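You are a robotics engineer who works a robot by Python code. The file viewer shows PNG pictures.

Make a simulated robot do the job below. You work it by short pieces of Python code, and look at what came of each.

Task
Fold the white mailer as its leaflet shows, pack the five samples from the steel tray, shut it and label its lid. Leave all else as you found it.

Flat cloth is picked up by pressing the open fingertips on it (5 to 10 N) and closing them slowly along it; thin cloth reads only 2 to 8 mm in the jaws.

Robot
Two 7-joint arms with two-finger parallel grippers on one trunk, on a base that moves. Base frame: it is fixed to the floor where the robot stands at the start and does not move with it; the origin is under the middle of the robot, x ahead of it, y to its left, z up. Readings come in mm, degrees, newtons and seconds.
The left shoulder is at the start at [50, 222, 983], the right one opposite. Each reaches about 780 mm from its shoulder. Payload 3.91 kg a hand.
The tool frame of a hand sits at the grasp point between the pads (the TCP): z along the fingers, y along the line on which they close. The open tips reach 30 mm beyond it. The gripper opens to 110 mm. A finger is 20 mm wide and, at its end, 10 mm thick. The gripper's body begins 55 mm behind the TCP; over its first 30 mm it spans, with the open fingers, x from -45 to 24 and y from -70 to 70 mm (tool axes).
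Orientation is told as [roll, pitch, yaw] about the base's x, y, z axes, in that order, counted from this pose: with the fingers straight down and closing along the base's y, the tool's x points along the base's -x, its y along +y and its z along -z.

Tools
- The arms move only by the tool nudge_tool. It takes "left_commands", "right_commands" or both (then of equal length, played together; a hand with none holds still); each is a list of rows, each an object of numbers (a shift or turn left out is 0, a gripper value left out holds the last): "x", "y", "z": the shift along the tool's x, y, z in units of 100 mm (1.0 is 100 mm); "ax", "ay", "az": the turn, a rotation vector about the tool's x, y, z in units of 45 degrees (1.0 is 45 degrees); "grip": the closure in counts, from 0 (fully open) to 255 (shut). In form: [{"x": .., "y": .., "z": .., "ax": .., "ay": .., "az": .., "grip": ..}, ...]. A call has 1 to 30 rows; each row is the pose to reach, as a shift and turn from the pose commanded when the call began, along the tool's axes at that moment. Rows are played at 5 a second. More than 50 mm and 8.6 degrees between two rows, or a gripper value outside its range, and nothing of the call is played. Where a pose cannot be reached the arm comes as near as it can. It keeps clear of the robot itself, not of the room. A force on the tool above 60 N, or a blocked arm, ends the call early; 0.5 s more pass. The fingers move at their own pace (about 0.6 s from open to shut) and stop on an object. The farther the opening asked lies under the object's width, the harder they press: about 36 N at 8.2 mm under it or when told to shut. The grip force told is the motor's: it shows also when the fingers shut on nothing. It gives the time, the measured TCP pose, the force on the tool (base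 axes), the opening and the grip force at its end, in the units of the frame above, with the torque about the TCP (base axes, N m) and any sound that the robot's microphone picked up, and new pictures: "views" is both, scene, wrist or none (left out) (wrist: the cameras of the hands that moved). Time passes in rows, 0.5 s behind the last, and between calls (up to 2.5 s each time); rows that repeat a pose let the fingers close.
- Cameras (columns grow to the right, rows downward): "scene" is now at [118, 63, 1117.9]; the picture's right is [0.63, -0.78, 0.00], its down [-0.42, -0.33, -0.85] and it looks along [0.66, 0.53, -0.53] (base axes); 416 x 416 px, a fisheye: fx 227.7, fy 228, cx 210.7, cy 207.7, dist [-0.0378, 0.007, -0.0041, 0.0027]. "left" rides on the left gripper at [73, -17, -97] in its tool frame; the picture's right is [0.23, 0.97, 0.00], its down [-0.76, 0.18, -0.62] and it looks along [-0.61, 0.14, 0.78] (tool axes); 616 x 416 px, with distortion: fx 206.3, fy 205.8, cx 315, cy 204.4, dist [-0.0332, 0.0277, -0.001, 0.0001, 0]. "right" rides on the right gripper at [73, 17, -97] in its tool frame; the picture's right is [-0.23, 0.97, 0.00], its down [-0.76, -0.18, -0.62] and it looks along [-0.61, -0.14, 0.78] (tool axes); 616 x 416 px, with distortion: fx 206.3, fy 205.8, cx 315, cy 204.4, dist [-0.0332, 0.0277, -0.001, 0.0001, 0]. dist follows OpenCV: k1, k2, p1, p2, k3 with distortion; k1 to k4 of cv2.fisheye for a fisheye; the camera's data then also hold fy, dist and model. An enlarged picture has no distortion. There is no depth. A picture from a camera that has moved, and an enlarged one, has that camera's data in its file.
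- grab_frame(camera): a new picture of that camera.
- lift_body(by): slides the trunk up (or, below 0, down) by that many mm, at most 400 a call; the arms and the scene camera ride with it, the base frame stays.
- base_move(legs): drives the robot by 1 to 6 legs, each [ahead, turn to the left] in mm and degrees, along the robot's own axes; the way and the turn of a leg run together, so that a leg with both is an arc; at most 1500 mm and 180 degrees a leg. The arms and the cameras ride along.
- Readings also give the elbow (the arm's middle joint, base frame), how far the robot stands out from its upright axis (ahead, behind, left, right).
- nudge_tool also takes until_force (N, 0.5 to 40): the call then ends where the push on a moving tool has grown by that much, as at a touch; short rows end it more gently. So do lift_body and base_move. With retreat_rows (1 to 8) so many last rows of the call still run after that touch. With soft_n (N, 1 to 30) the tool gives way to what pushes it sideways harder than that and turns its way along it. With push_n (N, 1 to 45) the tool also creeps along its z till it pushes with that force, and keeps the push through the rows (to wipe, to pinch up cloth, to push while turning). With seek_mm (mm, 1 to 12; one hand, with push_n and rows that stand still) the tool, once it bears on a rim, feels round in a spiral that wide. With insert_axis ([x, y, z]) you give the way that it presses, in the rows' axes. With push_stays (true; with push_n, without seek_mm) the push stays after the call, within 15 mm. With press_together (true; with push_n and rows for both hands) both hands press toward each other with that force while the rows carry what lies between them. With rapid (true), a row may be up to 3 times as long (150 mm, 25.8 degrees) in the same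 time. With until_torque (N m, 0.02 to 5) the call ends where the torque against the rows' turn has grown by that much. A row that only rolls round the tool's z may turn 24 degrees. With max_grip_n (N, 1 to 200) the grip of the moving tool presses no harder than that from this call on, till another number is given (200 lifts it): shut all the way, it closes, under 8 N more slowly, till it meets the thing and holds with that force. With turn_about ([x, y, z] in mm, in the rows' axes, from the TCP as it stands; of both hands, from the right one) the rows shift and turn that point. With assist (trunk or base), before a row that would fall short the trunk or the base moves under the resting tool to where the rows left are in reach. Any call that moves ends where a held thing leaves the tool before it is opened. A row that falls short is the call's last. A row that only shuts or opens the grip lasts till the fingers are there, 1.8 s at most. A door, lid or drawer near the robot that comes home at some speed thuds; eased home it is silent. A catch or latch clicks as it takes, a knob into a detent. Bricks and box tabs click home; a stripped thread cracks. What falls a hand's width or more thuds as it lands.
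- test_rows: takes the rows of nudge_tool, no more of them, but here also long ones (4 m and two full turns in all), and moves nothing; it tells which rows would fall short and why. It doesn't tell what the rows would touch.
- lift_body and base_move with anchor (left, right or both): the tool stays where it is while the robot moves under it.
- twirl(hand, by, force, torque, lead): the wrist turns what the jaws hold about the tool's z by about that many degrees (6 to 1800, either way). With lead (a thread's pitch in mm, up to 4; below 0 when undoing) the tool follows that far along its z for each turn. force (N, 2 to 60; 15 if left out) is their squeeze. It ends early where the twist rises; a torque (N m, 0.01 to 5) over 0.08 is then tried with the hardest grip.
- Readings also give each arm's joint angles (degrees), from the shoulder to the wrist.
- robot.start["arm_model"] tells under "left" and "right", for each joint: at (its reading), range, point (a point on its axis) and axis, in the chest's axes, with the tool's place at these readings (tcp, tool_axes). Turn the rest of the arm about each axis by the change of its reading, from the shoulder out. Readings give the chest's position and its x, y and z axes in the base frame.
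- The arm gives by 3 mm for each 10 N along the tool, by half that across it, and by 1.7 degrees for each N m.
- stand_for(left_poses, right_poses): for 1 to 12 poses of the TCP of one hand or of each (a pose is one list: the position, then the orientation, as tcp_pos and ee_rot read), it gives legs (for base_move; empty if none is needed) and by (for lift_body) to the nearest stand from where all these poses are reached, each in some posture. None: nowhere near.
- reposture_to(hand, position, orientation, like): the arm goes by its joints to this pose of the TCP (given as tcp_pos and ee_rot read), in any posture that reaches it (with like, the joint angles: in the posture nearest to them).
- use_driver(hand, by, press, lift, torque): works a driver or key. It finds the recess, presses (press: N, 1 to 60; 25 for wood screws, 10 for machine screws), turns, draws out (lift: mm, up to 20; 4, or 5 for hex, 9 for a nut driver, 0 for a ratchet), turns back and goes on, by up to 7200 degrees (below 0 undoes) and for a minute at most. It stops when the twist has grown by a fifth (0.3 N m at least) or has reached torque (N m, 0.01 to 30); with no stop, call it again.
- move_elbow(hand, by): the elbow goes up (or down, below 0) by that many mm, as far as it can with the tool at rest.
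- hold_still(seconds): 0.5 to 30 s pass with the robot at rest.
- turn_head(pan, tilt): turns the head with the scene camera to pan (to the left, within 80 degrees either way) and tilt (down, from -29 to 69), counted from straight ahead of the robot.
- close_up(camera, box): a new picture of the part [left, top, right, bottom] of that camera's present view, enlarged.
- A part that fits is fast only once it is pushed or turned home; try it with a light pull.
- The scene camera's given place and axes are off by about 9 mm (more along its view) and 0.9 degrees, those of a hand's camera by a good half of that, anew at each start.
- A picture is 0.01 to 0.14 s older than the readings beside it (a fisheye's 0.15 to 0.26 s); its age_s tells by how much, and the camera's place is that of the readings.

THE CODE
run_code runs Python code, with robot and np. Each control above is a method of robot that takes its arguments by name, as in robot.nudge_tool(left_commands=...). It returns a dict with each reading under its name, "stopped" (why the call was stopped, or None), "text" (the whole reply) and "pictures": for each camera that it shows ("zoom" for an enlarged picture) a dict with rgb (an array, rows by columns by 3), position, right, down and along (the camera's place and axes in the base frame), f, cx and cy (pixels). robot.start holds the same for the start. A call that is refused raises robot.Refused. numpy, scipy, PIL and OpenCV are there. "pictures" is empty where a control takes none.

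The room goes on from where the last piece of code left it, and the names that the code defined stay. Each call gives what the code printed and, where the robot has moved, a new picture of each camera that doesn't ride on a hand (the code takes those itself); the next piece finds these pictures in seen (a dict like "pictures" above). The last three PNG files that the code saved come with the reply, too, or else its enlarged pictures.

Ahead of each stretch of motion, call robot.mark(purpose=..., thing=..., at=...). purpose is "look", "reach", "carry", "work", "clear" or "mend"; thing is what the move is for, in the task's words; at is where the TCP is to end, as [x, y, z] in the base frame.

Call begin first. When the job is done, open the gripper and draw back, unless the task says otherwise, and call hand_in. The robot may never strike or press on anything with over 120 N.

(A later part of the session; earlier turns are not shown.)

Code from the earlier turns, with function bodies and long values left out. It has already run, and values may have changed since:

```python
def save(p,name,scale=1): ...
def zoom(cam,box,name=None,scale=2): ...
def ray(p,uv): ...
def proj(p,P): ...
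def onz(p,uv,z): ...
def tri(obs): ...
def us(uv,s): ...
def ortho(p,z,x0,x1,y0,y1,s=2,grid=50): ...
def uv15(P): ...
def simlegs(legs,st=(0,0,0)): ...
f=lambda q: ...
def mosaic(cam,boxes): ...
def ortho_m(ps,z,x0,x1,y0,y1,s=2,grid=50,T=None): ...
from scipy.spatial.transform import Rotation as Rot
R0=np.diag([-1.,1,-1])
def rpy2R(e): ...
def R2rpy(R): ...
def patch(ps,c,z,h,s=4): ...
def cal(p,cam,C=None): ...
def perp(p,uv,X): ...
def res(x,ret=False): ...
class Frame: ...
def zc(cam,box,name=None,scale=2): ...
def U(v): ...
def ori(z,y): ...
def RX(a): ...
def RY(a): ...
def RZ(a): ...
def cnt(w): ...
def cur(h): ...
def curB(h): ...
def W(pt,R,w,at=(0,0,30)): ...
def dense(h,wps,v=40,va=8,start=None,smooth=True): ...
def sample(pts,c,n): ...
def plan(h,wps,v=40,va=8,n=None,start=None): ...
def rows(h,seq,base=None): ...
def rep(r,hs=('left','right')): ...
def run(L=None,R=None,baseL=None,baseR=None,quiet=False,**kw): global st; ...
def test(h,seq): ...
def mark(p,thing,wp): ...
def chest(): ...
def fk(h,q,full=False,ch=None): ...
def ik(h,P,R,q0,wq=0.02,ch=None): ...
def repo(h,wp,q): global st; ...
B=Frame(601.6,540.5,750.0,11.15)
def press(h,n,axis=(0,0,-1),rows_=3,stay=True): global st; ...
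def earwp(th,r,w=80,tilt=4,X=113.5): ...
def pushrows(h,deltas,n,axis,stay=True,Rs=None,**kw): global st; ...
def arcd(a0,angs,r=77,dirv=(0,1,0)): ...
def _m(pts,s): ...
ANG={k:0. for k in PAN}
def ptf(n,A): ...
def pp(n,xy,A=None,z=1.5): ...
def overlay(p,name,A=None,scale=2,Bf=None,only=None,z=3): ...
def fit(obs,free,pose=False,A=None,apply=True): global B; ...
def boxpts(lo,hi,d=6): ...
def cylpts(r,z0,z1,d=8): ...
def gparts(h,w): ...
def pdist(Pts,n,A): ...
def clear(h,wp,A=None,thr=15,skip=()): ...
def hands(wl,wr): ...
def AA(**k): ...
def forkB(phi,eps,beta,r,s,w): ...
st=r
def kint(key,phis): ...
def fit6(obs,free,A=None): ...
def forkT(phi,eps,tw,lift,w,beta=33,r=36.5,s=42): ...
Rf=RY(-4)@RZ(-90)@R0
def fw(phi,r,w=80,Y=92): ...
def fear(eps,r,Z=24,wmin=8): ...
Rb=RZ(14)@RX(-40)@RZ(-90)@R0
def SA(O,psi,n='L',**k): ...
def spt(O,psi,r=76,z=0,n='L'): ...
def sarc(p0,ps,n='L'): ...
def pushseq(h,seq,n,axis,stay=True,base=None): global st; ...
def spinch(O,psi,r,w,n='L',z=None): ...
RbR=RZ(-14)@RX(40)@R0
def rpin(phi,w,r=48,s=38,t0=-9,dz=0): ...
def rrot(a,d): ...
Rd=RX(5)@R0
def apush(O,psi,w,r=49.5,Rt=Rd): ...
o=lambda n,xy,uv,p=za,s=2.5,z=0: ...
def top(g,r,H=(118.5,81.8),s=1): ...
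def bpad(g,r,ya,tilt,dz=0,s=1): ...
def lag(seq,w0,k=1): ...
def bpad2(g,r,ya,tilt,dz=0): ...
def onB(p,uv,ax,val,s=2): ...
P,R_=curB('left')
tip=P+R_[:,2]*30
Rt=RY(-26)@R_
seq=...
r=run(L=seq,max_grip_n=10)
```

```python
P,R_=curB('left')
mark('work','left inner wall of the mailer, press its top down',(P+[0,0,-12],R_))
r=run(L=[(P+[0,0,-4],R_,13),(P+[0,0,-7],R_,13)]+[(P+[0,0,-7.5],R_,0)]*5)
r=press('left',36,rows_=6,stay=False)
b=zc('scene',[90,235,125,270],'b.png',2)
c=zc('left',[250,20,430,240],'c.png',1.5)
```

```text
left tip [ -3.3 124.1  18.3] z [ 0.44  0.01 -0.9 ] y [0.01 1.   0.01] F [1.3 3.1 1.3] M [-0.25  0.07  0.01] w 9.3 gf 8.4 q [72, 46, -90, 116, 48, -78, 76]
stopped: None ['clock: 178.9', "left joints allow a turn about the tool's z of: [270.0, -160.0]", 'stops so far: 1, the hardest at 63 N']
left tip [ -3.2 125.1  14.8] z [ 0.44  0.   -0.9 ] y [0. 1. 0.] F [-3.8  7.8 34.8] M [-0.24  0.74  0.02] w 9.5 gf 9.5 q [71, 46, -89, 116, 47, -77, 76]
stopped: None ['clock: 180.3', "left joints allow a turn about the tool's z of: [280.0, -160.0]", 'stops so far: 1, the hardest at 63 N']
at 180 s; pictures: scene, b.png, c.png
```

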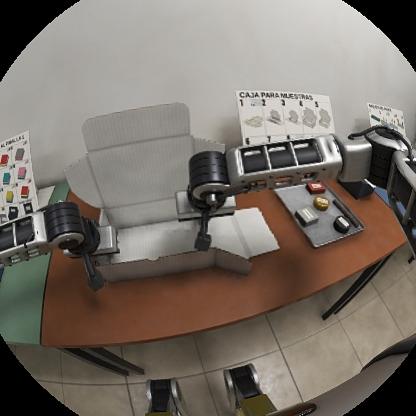

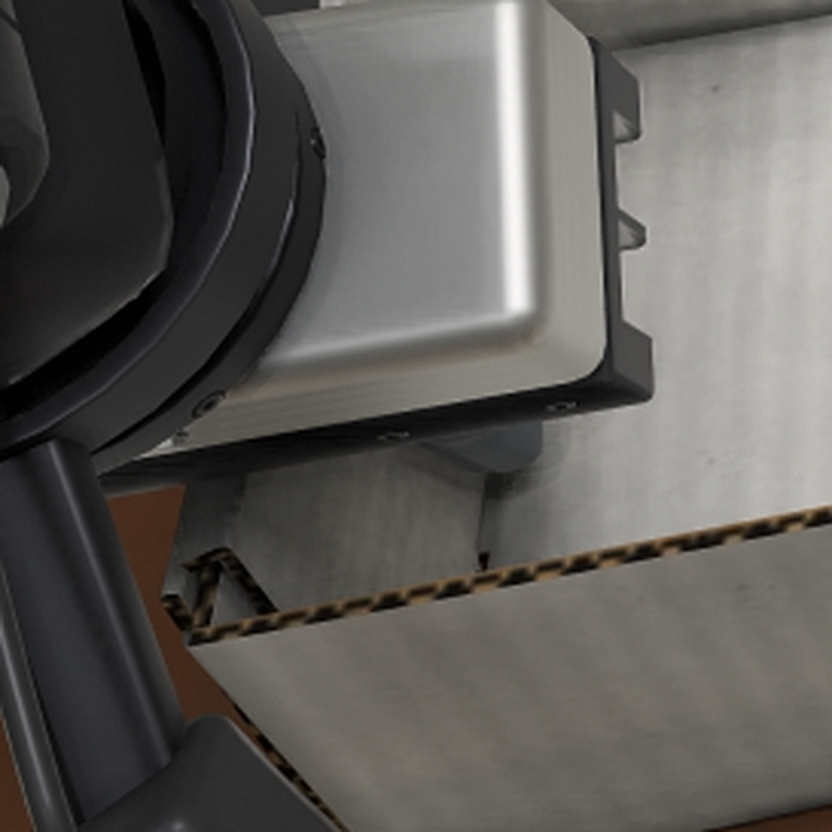

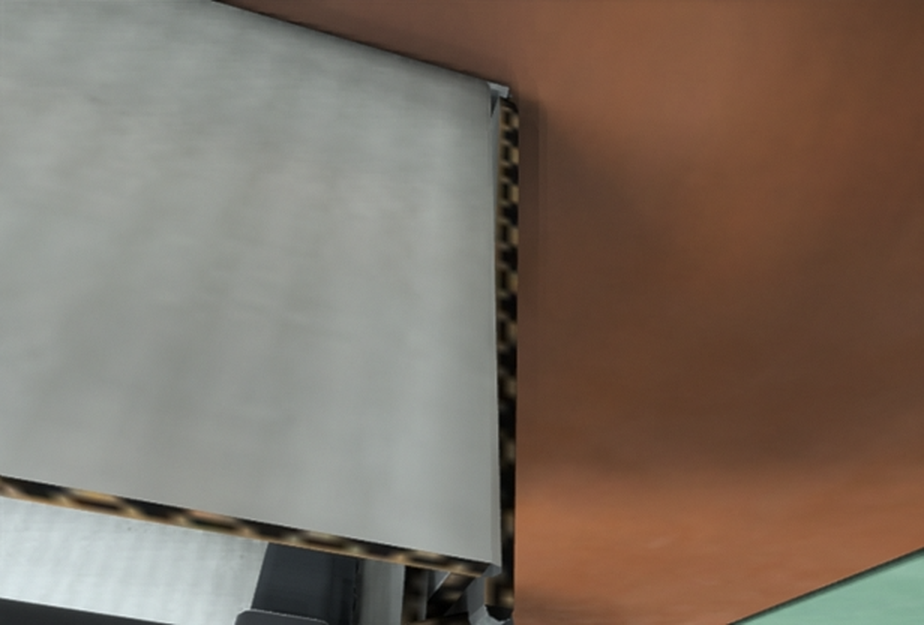

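```python
rep(st)
a=zc('right',[580,50,616,100],'a.png',2)
c=zc('left',[290,190,380,270],'c.png',2)
pr=cal(robot.grab_frame(camera='right')['pictures']['right'],'right')
print('right cam at',B.inv(pr['position']).round(1))
q=proj(pr,B(np.array([[0,-119.5,3],[-30,-119.5,3],[-57,-119.5,3]],float))); print(q)
b=zc('right',[235,0,325,80],'b.png',2)
```

```text
left tip [ -3.2 125.1  14.8] z [ 0.44  0.   -0.9 ] y [0. 1. 0.] F [-3.8  7.8 34.8] M [-0.24  0.74  0.02] w 9.5 gf 9.5 q [71, 46, -89, 116, 47, -77, 76]
right tip [  29.7 -117.6   42.1] z [ 0.46 -0.02 -0.89] y [0.05 1.   0.  ] F [2.5 0.7 8.8] M [-0.01  0.01  0.06] w 1.8 gf 36.2 q [88, 28, -103, 104, -123, 73, -94]
stopped: None ['clock: 180.3', "left joints allow a turn about the tool's z of: [280.0, -160.0]", 'stops so far: 1, the hardest at 63 N']
right cam at [-95.  -96.2 131.1]
[[298.97  96.68]
 [282.02  51.82]
 [257.7  -13.51]]
at 180 s; pictures: a.png, c.png, b.png
```

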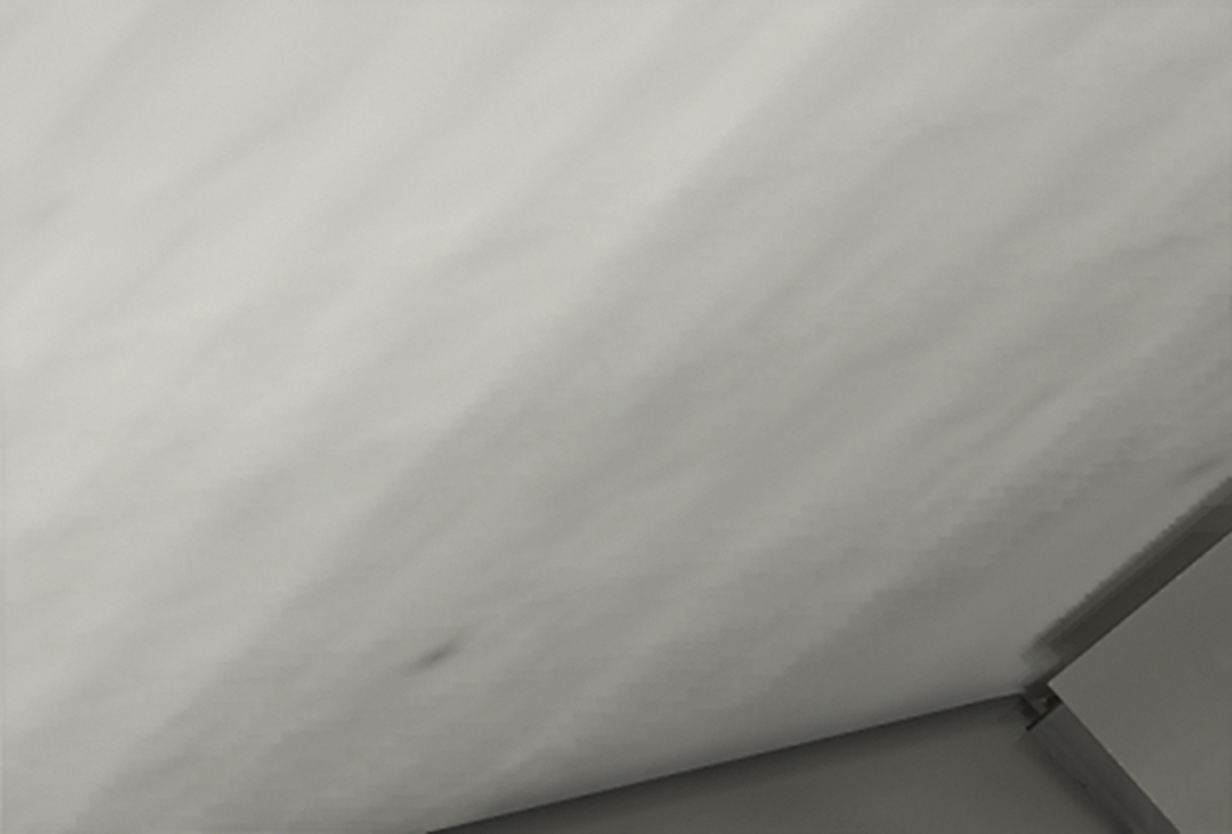

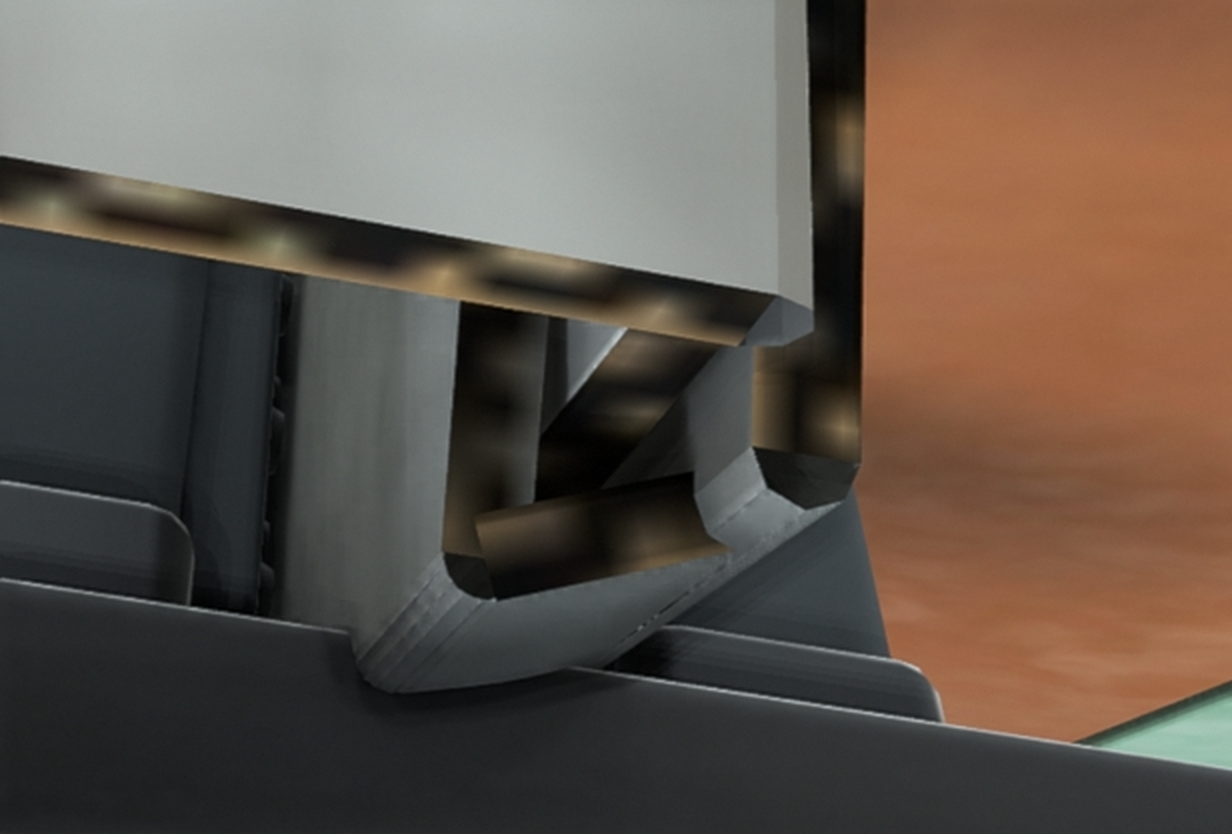

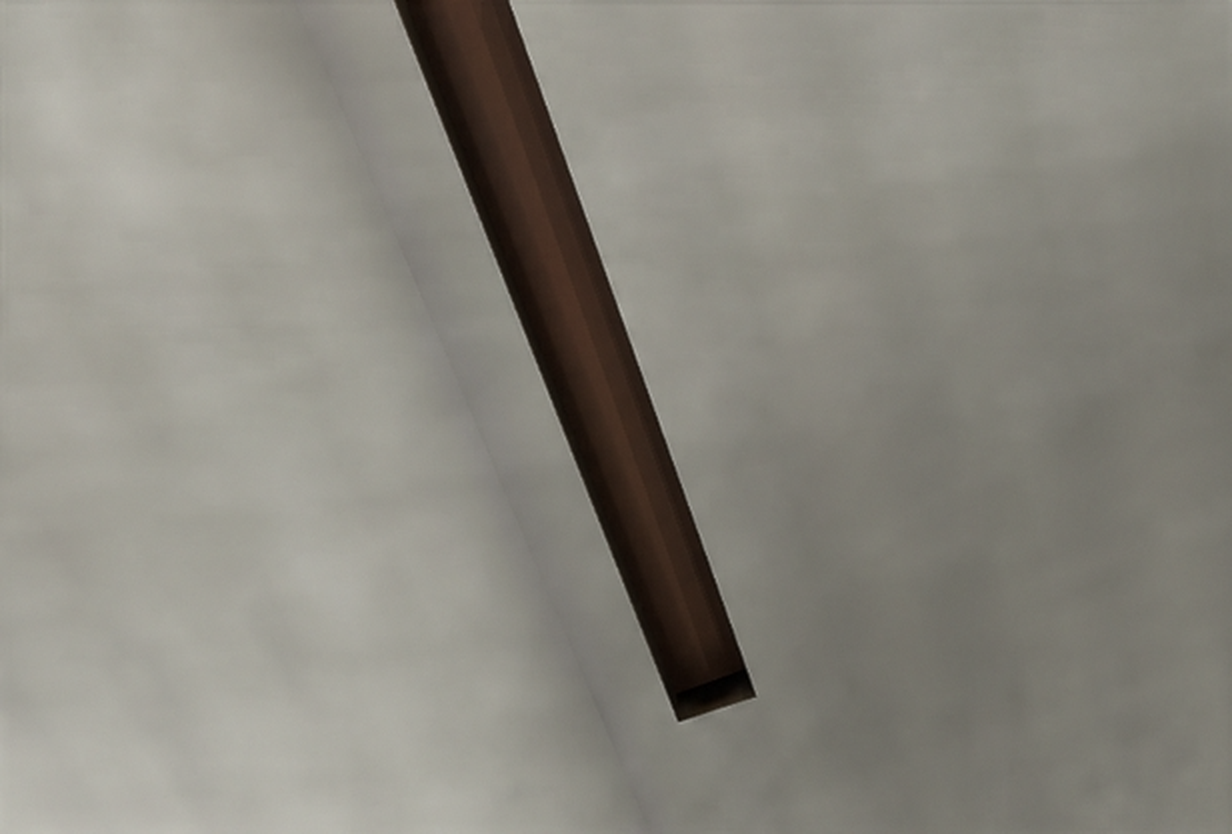

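```python
for nm,uv in [('slot end outer',(679,721)),('slot end inner',(756,696)),('slot outer far',(395,0)),('slot inner far',(510,0)),('crease1',(635,795)),('crease2',(400,240))]:
    print(nm,onB(b,uv,2,3).round(2))
print('back junction',onB(a,(430,832),2,3).round(1),onB(a,(1020,693),2,3).round(1))
for Y in (117,118,119,120): print('wall corner at Y',Y,onB(a,(1050,684),1,Y).round(1),onB(a,(1231,535),1,Y).round(1))
print('cam',B.inv(c['position']).round(1))
for nm,uv in [('br out top',(727,555)),('br in top',(497,600)),('br out bot',(695,474)),('br in bot',(477,516)),('inner top in',(444,552)),('inner low in',(458,302)),('inner low out',(548,318))]:
    print(nm,onB(c,uv,0,-76).round(1))
for nm,uv in [('outer top o',(860,463)),('outer top i',(753,448)),('outer low o',(866,5))]: print(nm,onB(c,uv,0,-79.6).round(1))
```

```text
slot end outer [ -20.28 -121.07    3.  ]
slot end inner [ -20.23 -116.37    3.  ]
slot outer far [ -53.21 -121.24    3.  ]
slot inner far [ -51.77 -116.41    3.  ]
crease1 [ -17.08 -125.16    3.  ]
crease2 [ -45.35 -125.24    3.  ]
back junction [84.5 98.8  3. ] [ 84.5 122.7   3. ]
wall corner at Y 117 [ 78.8 117.    6.9] [ 70.9 117.    7. ]
wall corner at Y 118 [ 79.6 118.    6.3] [ 71.6 118.    6.4]
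wall corner at Y 119 [ 80.5 119.    5.8] [ 72.4 119.    5.8]
wall corner at Y 120 [ 81.3 120.    5.2] [ 73.2 120.    5.2]
cam [-124.4  110.7   95.5]
br out top [-76.  126.8  80.7]
br in top [-76.  121.3  82.7]
br out bot [-76.  125.9  78.8]
br in bot [-76.  120.6  80.7]
inner top in [-76.  119.9  81.7]
inner low in [-76.  119.6  75.4]
inner low out [-76.  122.   75.4]
outer top o [-79.6 128.8  79.2]
outer top i [-79.6 126.2  79.2]
outer low o [-79.6 128.8  66.9]
at 180 s; pictures: none, as the robot has not moved
```

```python
P,R_=curB('left')
r=robot.nudge_tool(left_commands=[dict(grip=255)]*8,push_n=45,insert_axis=[float(v) for v in R_.T@np.array([0,0,-1.])],max_grip_n=3); st=r; rep(r)
b=zc('scene',[90,235,125,270],'b.png',2)
c=zc('left',[290,190,380,270],'c.png',1.5)
a=zc('right',[580,50,616,100],'a.png',1.5)
```

```text
left tip [ -4.1 124.2  11.3] z [ 0.42  0.   -0.91] y [0. 1. 0.] F [-3.1  9.1 45.2] M [-0.08  1.58 -0.04] w 9.9 gf 3.9 q [71, 46, -89, 115, 48, -77, 75]
right tip [  29.5 -117.8   42.2] z [ 0.46 -0.02 -0.89] y [0.05 1.   0.  ] F [2.4 0.9 8.2] M [-0.06 -0.02  0.06] w 1.8 gf 36.2 q [88, 28, -103, 104, -123, 73, -94]
stopped: None ['clock: 182.1', "left joints allow a turn about the tool's z of: [280.0, -160.0]", 'heard: click, click', 'stops so far: 1, the hardest at 63 N']
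at 182 s; pictures: scene, b.png, c.png, a.png
```

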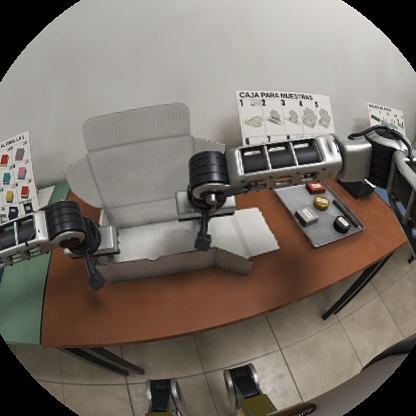

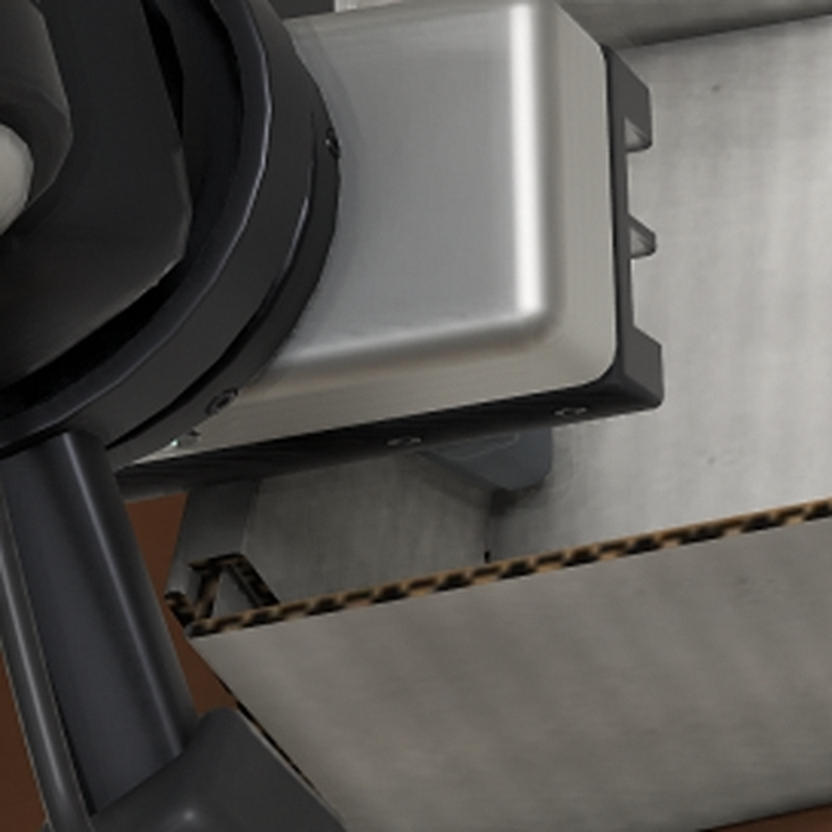

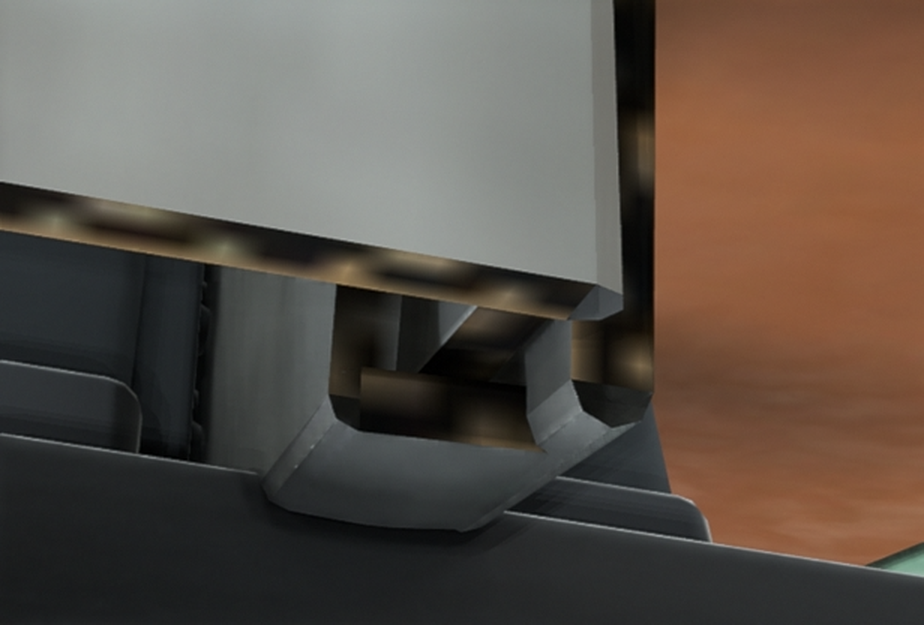

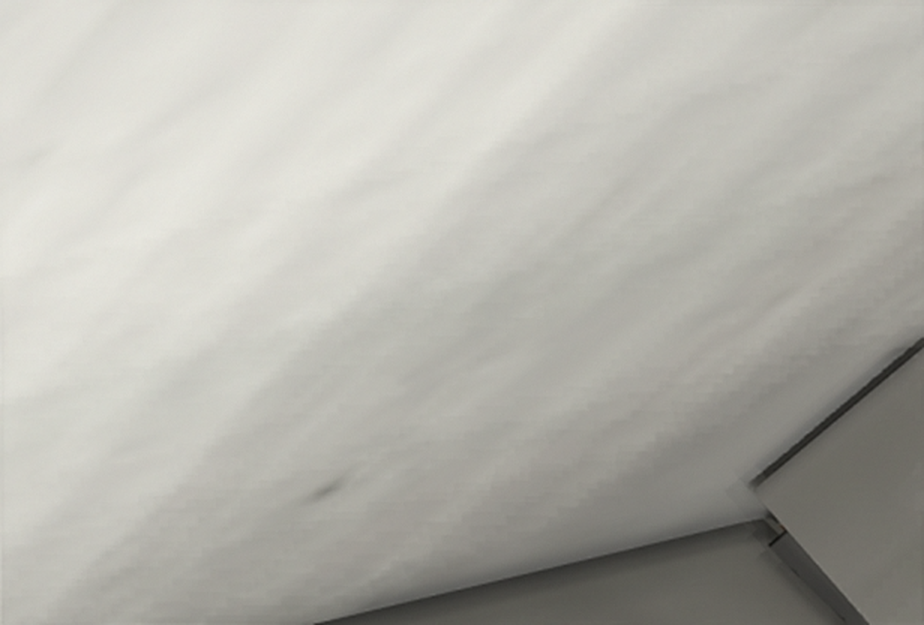

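```python
P,R_=curB('left')
mark('work','hold the mailer by its left wall',(P,R_))
r=press('left',4,rows_=5,stay=False)
r=robot.nudge_tool(left_commands=[dict(grip=255)]*2,max_grip_n=200); st=r; rep(r)
ANG.update(outL=90,brL=90,inL=90,front=86)
s1=zc('scene',[80,190,290,300],'a.png',2.5)
overlay(s1,'b.png',scale=2.5)
c=zc('left',[290,190,380,270],'c.png',1)
```

```text
left tip [ -3.  125.4  14.5] z [ 0.43  0.01 -0.9 ] y [0.   1.   0.01] F [0.3 1.6 3.7] M [-0.1   0.39  0.03] w 9.9 gf 3.8 q [71, 46, -89, 116, 48, -78, 76]
stopped: None ['clock: 183.3', "left joints allow a turn about the tool's z of: [280.0, -160.0]", 'stops so far: 1, the hardest at 63 N']
left tip [ -3.  125.4  14.6] z [ 0.43  0.01 -0.9 ] y [0.   1.   0.01] F [-0.2  2.6  4.2] M [-0.17  0.41 -0.01] w 9.0 gf 35.9 q [71, 46, -89, 116, 48, -78, 76]
right tip [  29.6 -117.6   42.2] z [ 0.46 -0.02 -0.89] y [0.05 1.   0.  ] F [-2.1  0.1 10.8] M [ 0.   -0.16  0.  ] w 1.8 gf 35.3 q [88, 28, -103, 104, -123, 73, -94]
stopped: None ['clock: 183.8', "left joints allow a turn about the tool's z of: [280.0, -160.0]", 'stops so far: 1, the hardest at 63 N']
at 184 s; pictures: scene, a.png, b.png, c.png
```

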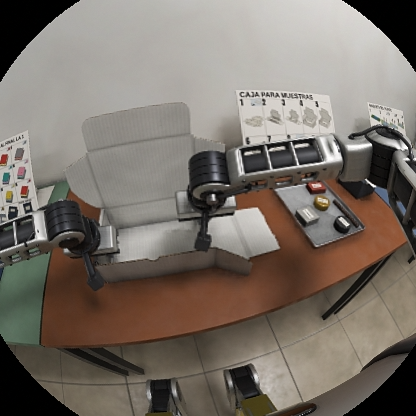

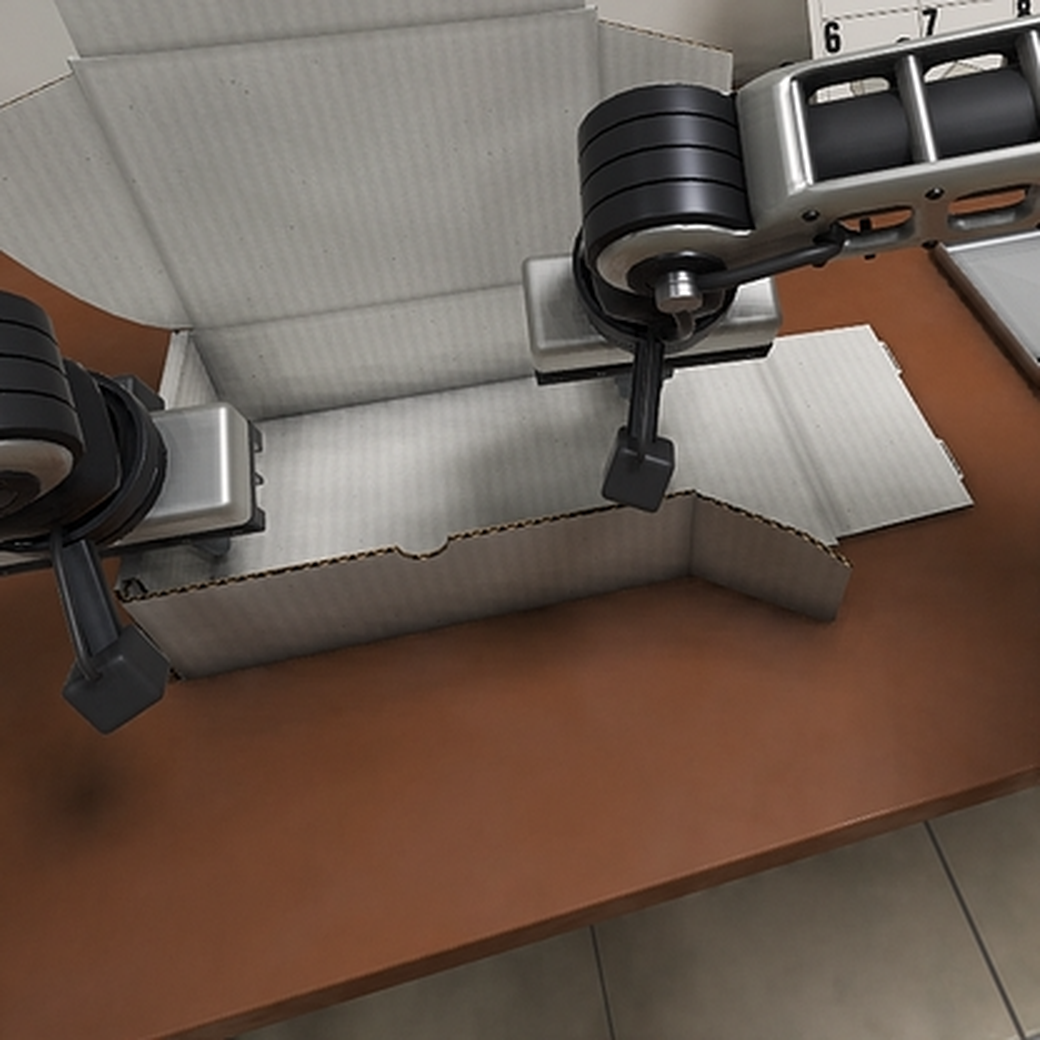

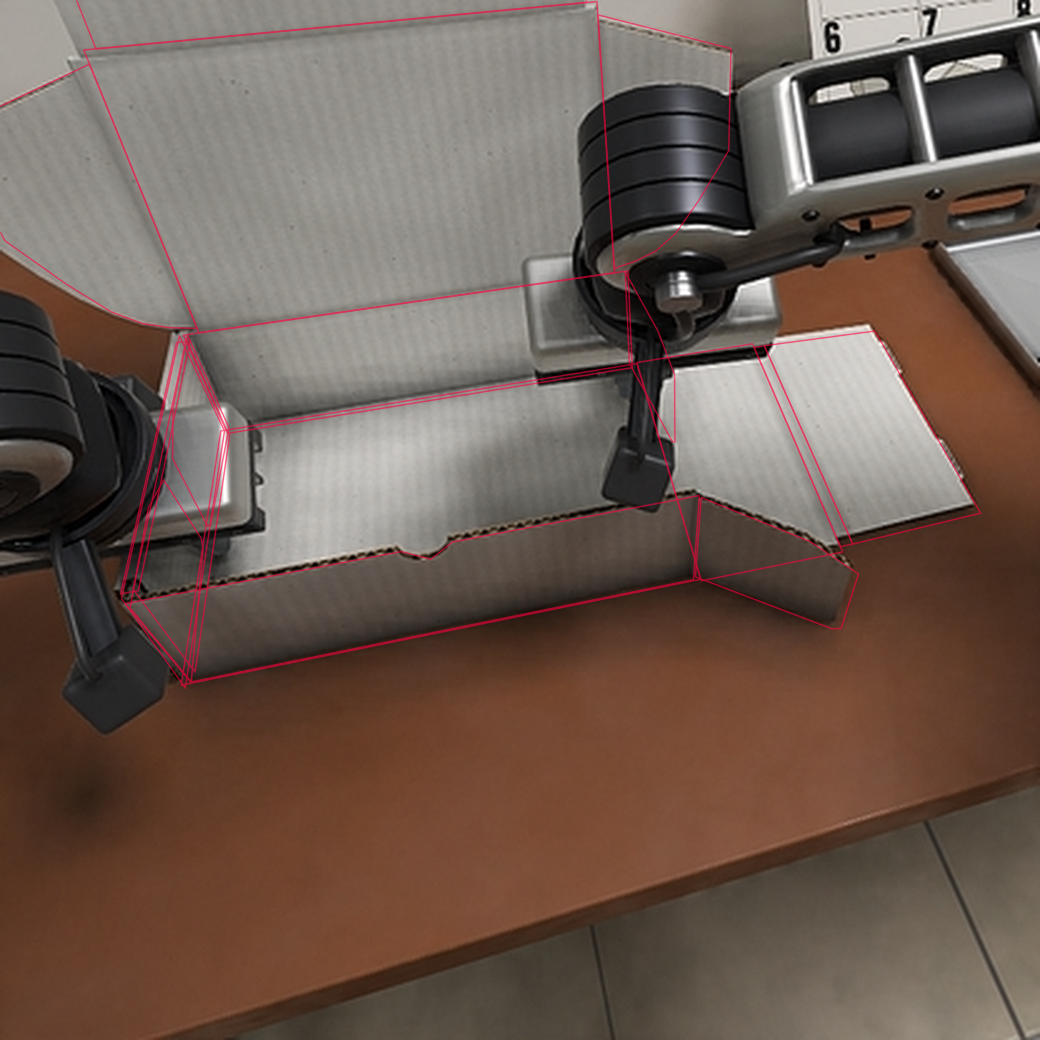

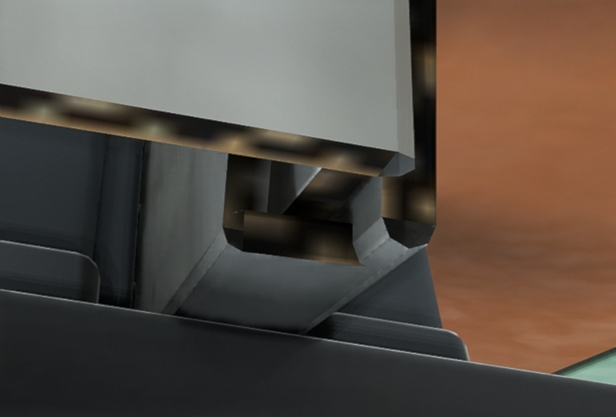

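```python
u=lambda *p: us(p,2.5)
ANG['back']=89
fit([(s1,'inR',(-76,-287),3,u(972,505)),(s1,'inR',(76,-287),3,u(868,324)),(s1,'front',(-159,-123),1.5,u(693,493)),(s1,'front',(-159,123),1.5,u(125,599)),
     (s1,'front',(-82.5,123),0,u(186,679)),(s1,'eFR',(-141.5,-200),1.5,u(851,566)),(s1,'eFR',(-88,-200),0,u(833,621)),(s1,'lid',(317.5,115),3,u(68,59)),(s1,'lid',(317.5,-115),3,u(594,8)),(s1,'lid',(159,115),3,u(193,329))],
    ['front','eFR','lid'],pose=True)
rep(st)
print(Rf.round(2),Rb.round(2),RbR.round(2),Rd.round(2),sep='\n')
def fearR(eps,r,Z=24,wmin=8):
    P,R_,w=fear(eps,r,Z,wmin); return (P*[1,-1,1],Rf,w)
for e,r_ in [(-50,52),(-35,52),(0,52),(45,52),(90,50),(110,48),(130,48),(150,48),(165,48)]:
    wp=fearR(e,r_); print(e,(wp[0]+wp[1][:,2]*30).round(1),round(wp[2],1),clear('right',wp,AA(eFR=max(e,-35),eBR=81),thr=8))
```

```text
{'front': 85.0, 'eFR': -34.2, 'lid': 0.9} pose [627.48 542.52] 14.23 res [0.4 0.9 0.8 1.5 0.1 0.3 0.3 1.2 0.4 0.7]
left tip [ -7.4 123.3  14.6] z [ 0.43  0.01 -0.9 ] y [0.01 1.   0.01] F [-0.2  2.6  4.2] M [-0.16  0.41 -0.01] w 9.0 gf 35.9 q [71, 46, -89, 116, 48, -78, 76]
right tip [  24.1 -119.9   42.2] z [ 0.46 -0.03 -0.89] y [0.06 1.   0.  ] F [-2.1  0.1 10.8] M [ 0.   -0.16  0.  ] w 1.8 gf 35.3 q [88, 28, -103, 104, -123, 73, -94]
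stopped: None ['clock: 183.8', "left joints allow a turn about the tool's z of: [280.0, -160.0]", 'stops so far: 1, the hardest at 63 N']
[[-0.    1.    0.07]
 [ 1.    0.    0.  ]
 [-0.    0.07 -1.  ]]
[[-0.19  0.97  0.16]
 [ 0.74  0.24 -0.62]
 [-0.64 -0.   -0.77]]
[[-0.97  0.19  0.16]
 [ 0.24  0.74  0.62]
 [ 0.    0.64 -0.77]]
[[-1.    0.    0.  ]
 [ 0.    1.    0.09]
 [ 0.    0.09 -1.  ]]
-50 [-142.2 -146.5   23.7] 8.0 []
-35 [-133.8 -158.6   23.7] 8.0 ['f+/eFR 0']
0 [-101.5 -175.    23.7] 8.0 ['f+/eFR 0']
45 [ -77.1 -168.8   23. ] 29.7 ['f+/eFR 0']
90 [ -65.9 -134.5   22.2] 52.0 ['f+/eFR 0', 'f-/front 6', 'f-/eFR 8']
110 [ -65.5 -118.8   22.3] 50.1 ['f+/eFR 0', 'f-/front 5', 'f-/eFR 6']
130 [ -65.9 -102.1   22.5] 42.1 ['f+/eFR 0', 'f-/front 1', 'f-/eFR 8']
150 [-71.4 -87.3  22.9] 31.1 ['f+/eFR 0', 'f-/front 1']
165 [-77.5 -79.2  23.3] 19.0 ['f+/eFR 0', 'f-/front 1']
at 184 s; pictures: none, as the robot has not moved
```

```python
P,R_=curB('right'); tip=P+R_[:,2]*30
def slerp(Ra,Rb_,f): return Ra@Rot.from_rotvec(Rot.from_matrix(Ra.T@Rb_).as_rotvec()*f).as_matrix()
wps=[W(tip+[0,-2,3],R_,22),W(tip+[-10,-5,35],slerp(R_,Rf,.08),24),W([-15,-130,108],slerp(R_,Rf,.3),20),W([-85,-140,112],slerp(R_,Rf,.7),10),W([-134,-146,95],slerp(R_,Rf,.95),8),W([-141,-147,60],Rf,8),fearR(-48,52)]
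s_a=plan('right',wps,v=30,va=8)
sw=[fearR(e,r_) for e,r_ in [(-35,52),(-15,52),(0,52),(22,52),(45,52),(68,51),(90,50),(102,49),(110,48),(120,48),(130,48),(140,48),(150,48),(158,48),(165,48)]]
sw.append(W([-85.3,-77,24],Rf,10.5,(0,-10.5/2,30)))
s_b=plan('right',sw,v=13,start=s_a[-1])
print(len(s_a),len(s_b))
A1=AA(eBR=81,back=86,lid=0)
for i,wp in enumerate(s_a): 
    c_=clear('right',wp,A1,thr=10)
    if c_: print(i,(wp[0]+wp[1][:,2]*30).round(0),c_)
q=np.array(st['right_joint angles'])
for wp in (s_a+s_b)[::4]:
    q,e=ik('right',wp[0],wp[1],q); print(q.round(0),round(e,1))
test('right',s_a+s_b)
print(hands((*curB('left'),9),sw[-1]))
```

```text
14 14
0 [  19. -124.   62.] ['f-/eBR 0']
13 [-141. -148.   24.] ['f+/eFR 10']
[  90.   29. -101.  106. -120.   76.  -91.] 0.0
[  94.   30.  -95.  111. -107.   88.  -63.] 0.0
[ 93.  34. -91. 119. -98.  92. -30.] 0.0
[  84.   40.  -93.  126. -102.   87.   -5.] 0.0
[  82.   43.  -96.  121. -105.   82.  -13.] 0.0
[  82.   38.  -95.  110. -103.   82.  -18.] 0.0
[  82.   28.  -94.  105. -103.   83.  -14.] 0.0
right every row is in reach
33.00160623543973
at 184 s; pictures: scene
```

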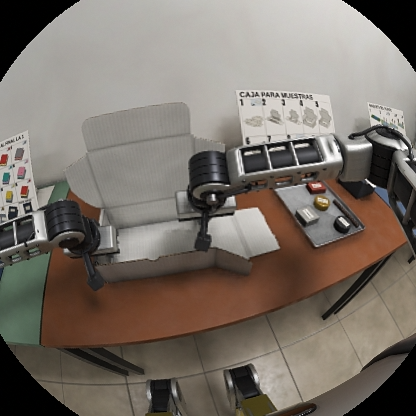

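```python
mark('reach','front right ear of the mailer',s_a[-1])
r=run(R=[wps[0]]+s_a)
print(rep(r,['left']))
s1=zc('scene',[80,190,290,300],'a.png',2.5)
p=cal(robot.grab_frame(camera='right')['pictures']['right'],'right'); overlay(p,'b.png',A1,scale=2)
```

```text
right tip [-142.7 -146.9   19.9] z [ 0.06  0.   -1.  ] y [ 1.   -0.01  0.06] F [-0.2 -0.1 -0.2] M [ 0.02 -0.04 -0.04] w 8.7 gf 0.1 q [79, 40, -94, 125, -107, 85, -5]
stopped: None ['clock: 187.8', "right joints allow a turn about the tool's z of: [190.0, -170.0]", 'stops so far: 1, the hardest at 63 N']
left tip [ -8.2 120.5  14.1] z [ 0.43  0.   -0.9 ] y [0.01 1.   0.01] F [-0.7  1.5  5.2] M [-0.15  0.39 -0.02] w 8.9 gf 35.6 q [71, 46, -89, 116, 48, -78, 76]
stopped: None ['clock: 187.8', "right joints allow a turn about the tool's z of: [190.0, -170.0]", 'stops so far: 1, the hardest at 63 N']
None
at 188 s; pictures: scene, a.png, b.png
```

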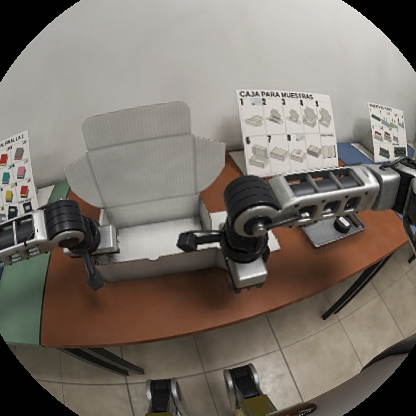

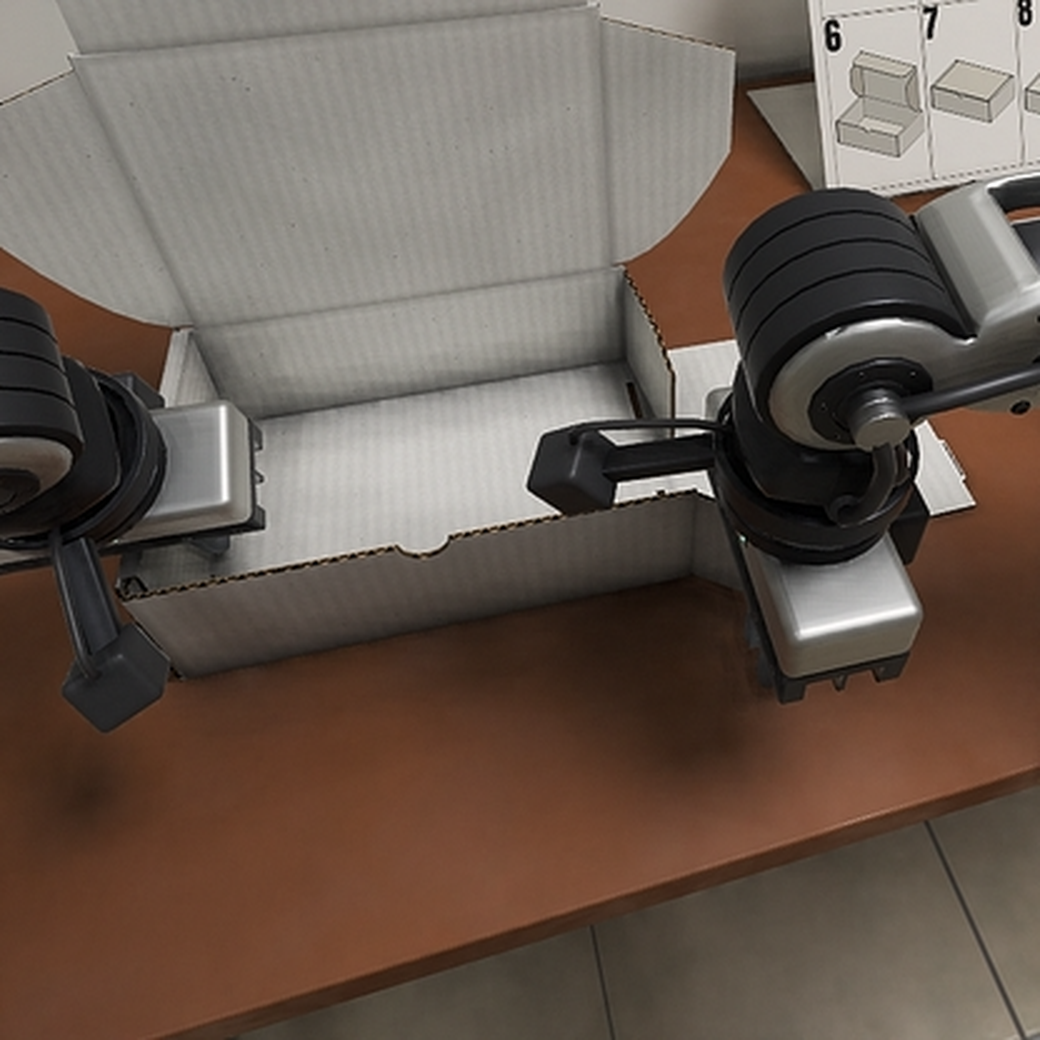

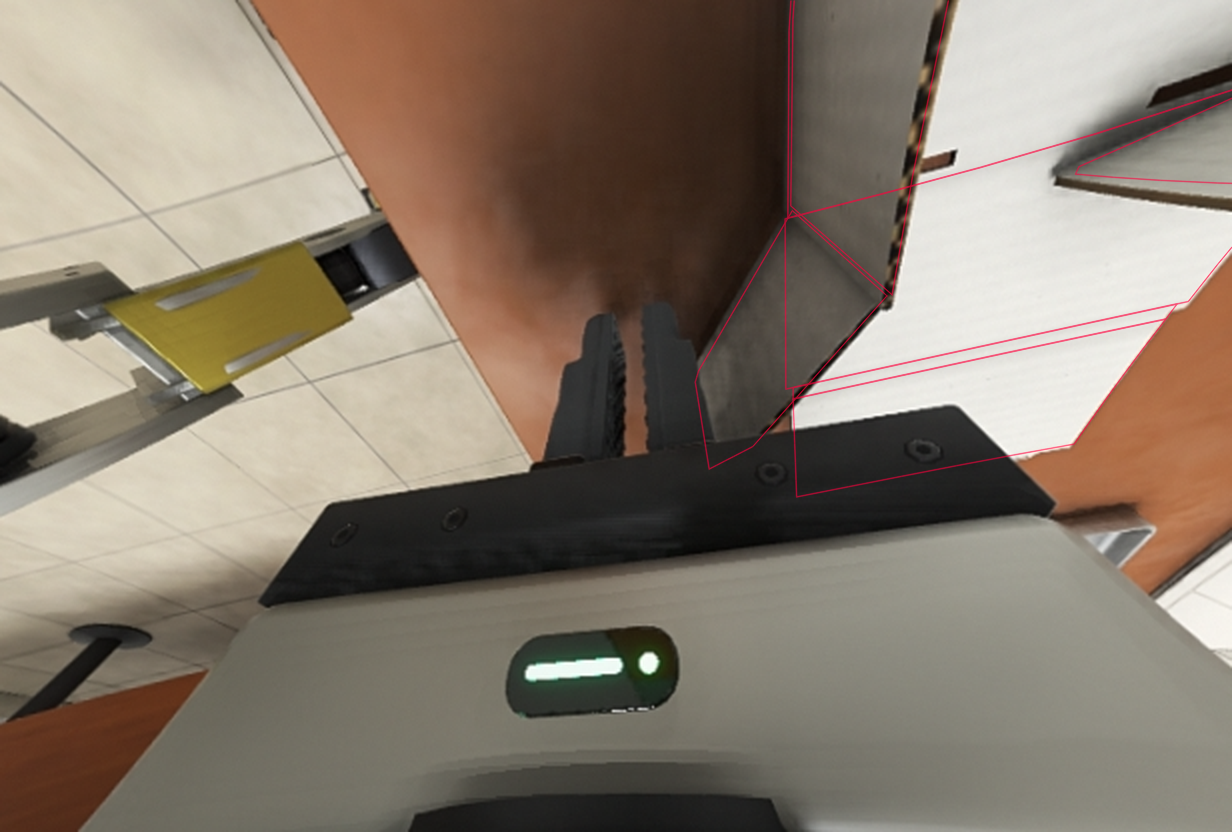

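```python
s_b=lag(plan('right',sw,v=12),8)+[sw[-1]]
mark('work','fold the front right ear in',sw[-1])
r=run(R=s_b)
rep(r,['left'])
p=cal(robot.grab_frame(camera='right')['pictures']['right'],'right'); overlay(p,'b.png',AA(eFR=168,eBR=81),scale=2)
```

```text
right tip [-80.3 -78.5  23.8] z [ 0.07 -0.   -1.  ] y [1.   0.01 0.07] F [0.8 0.8 0.4] M [ 0.03 -0.07 -0.07] w 10.8 gf 2.6 q [80, 24, -92, 105, -105, 86, -9]
stopped: None ['clock: 191.9', "right joints allow a turn about the tool's z of: [190.0, -160.0]", 'stops so far: 1, the hardest at 63 N']
left tip [ -8.2 120.   14.1] z [ 0.43  0.01 -0.9 ] y [0.01 1.   0.01] F [-0.4  0.6  5.2] M [-0.12  0.4  -0.09] w 8.9 gf 36.3 q [71, 46, -89, 116, 48, -78, 76]
stopped: None ['clock: 191.9', "right joints allow a turn about the tool's z of: [190.0, -160.0]", 'stops so far: 1, the hardest at 63 N']
at 192 s; pictures: scene, b.png
```

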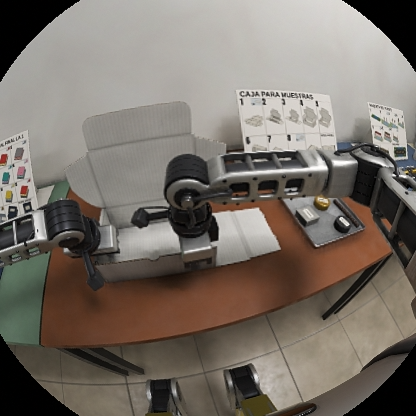

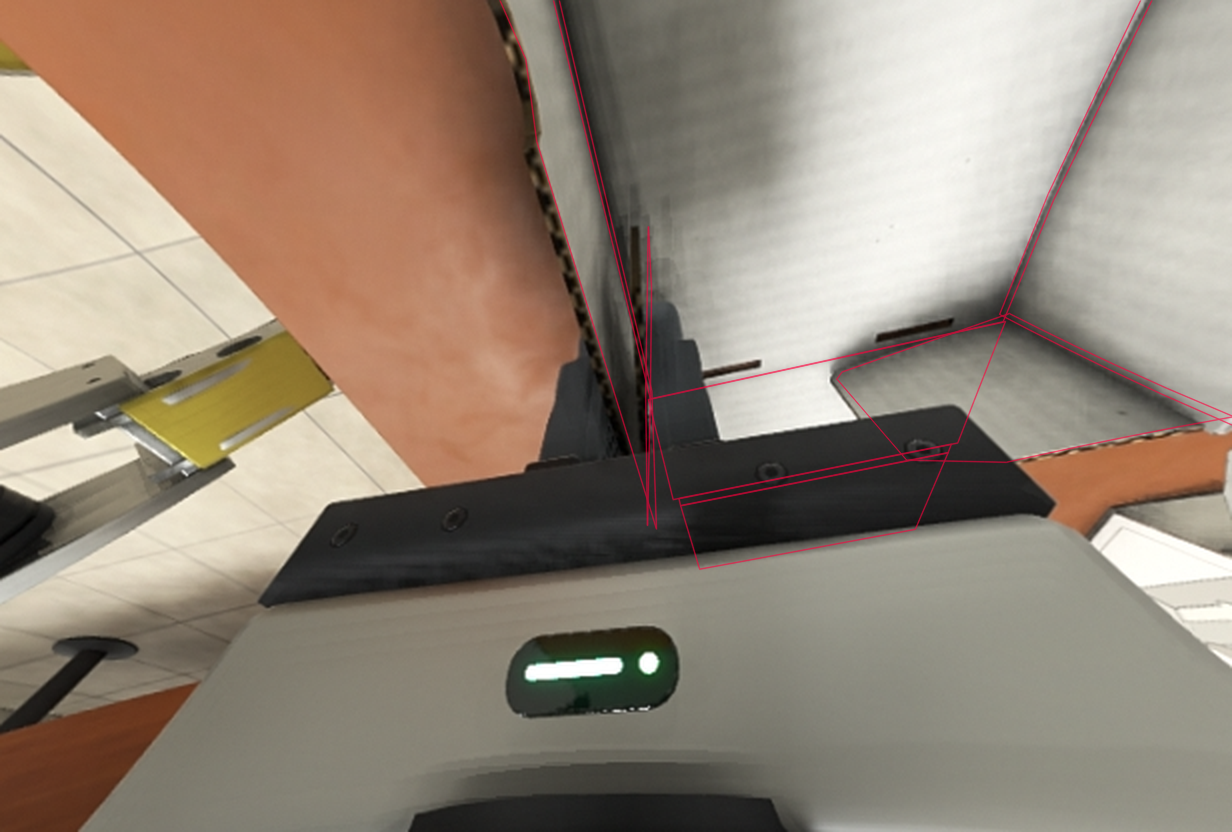

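```python
t1=zc('scene',[265,170,375,260],'a.png',2.5)
print(t1['rgb'].shape)
```

```text
(416, 416, 3)
at 192 s; pictures: a.png
```

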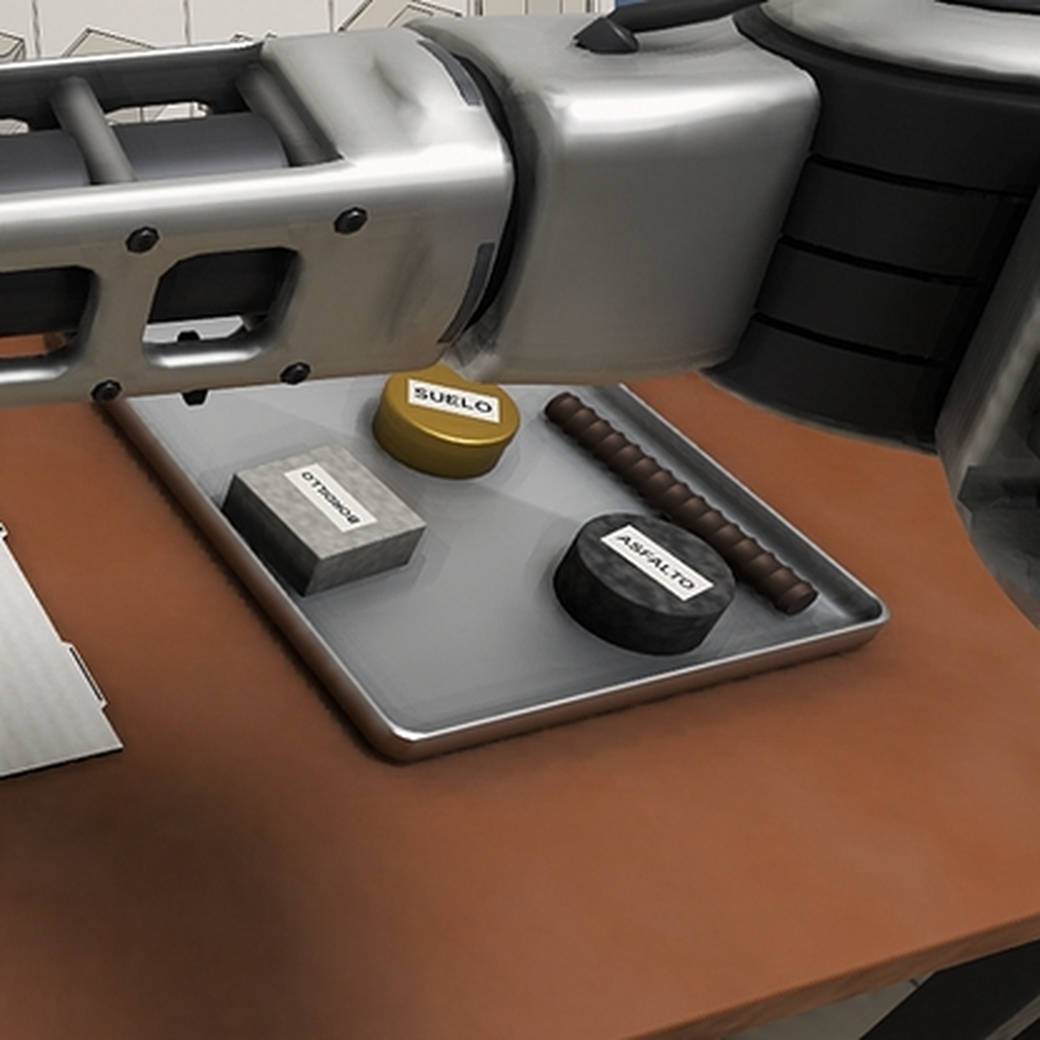

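```python
for nm,uv,z in [('rim near-left',(398,735),16),('rim near-right',(888,618),16),('rim left far',(108,403),16),('base near-left',(398,762),0),('blk bottom near',(305,597),2),('blk bottom left',(223,513),2),('blk bottom right',(407,566),2),('strip corner',(123,749),2)]:
    print(nm,onB(t1,uv,2,z,2.5).round(1))
pb=onB(t1,(305,597),2,2,2.5)
print('blk top near',onB(t1,(320,560),0,pb[0],2.5).round(1))
for uv in [(320,560),(233,477),(333,441),(427,527)]: print(onB(t1,uv,2,28,2.5).round(1))
```

```text
rim near-left [-104.3 -373.5   16. ]
rim near-right [ -99.1 -577.3   16. ]
rim left far [  76.  -357.7   16. ]
base near-left [-105.  -379.2    0. ]
blk bottom near [ -30.8 -388.7    2. ]
blk bottom left [  17.4 -381.8    2. ]
blk bottom right [ -25.4 -436.1    2. ]
strip corner [ -79.4 -288.8    2. ]
blk top near [ -30.8 -388.    22.4]
[ -35.2 -383.3   28. ]
[  12.1 -375.4   28. ]
[  21.8 -424.8   28. ]
[ -29.2 -431.7   28. ]
at 192 s; pictures: none, as the robot has not moved
```

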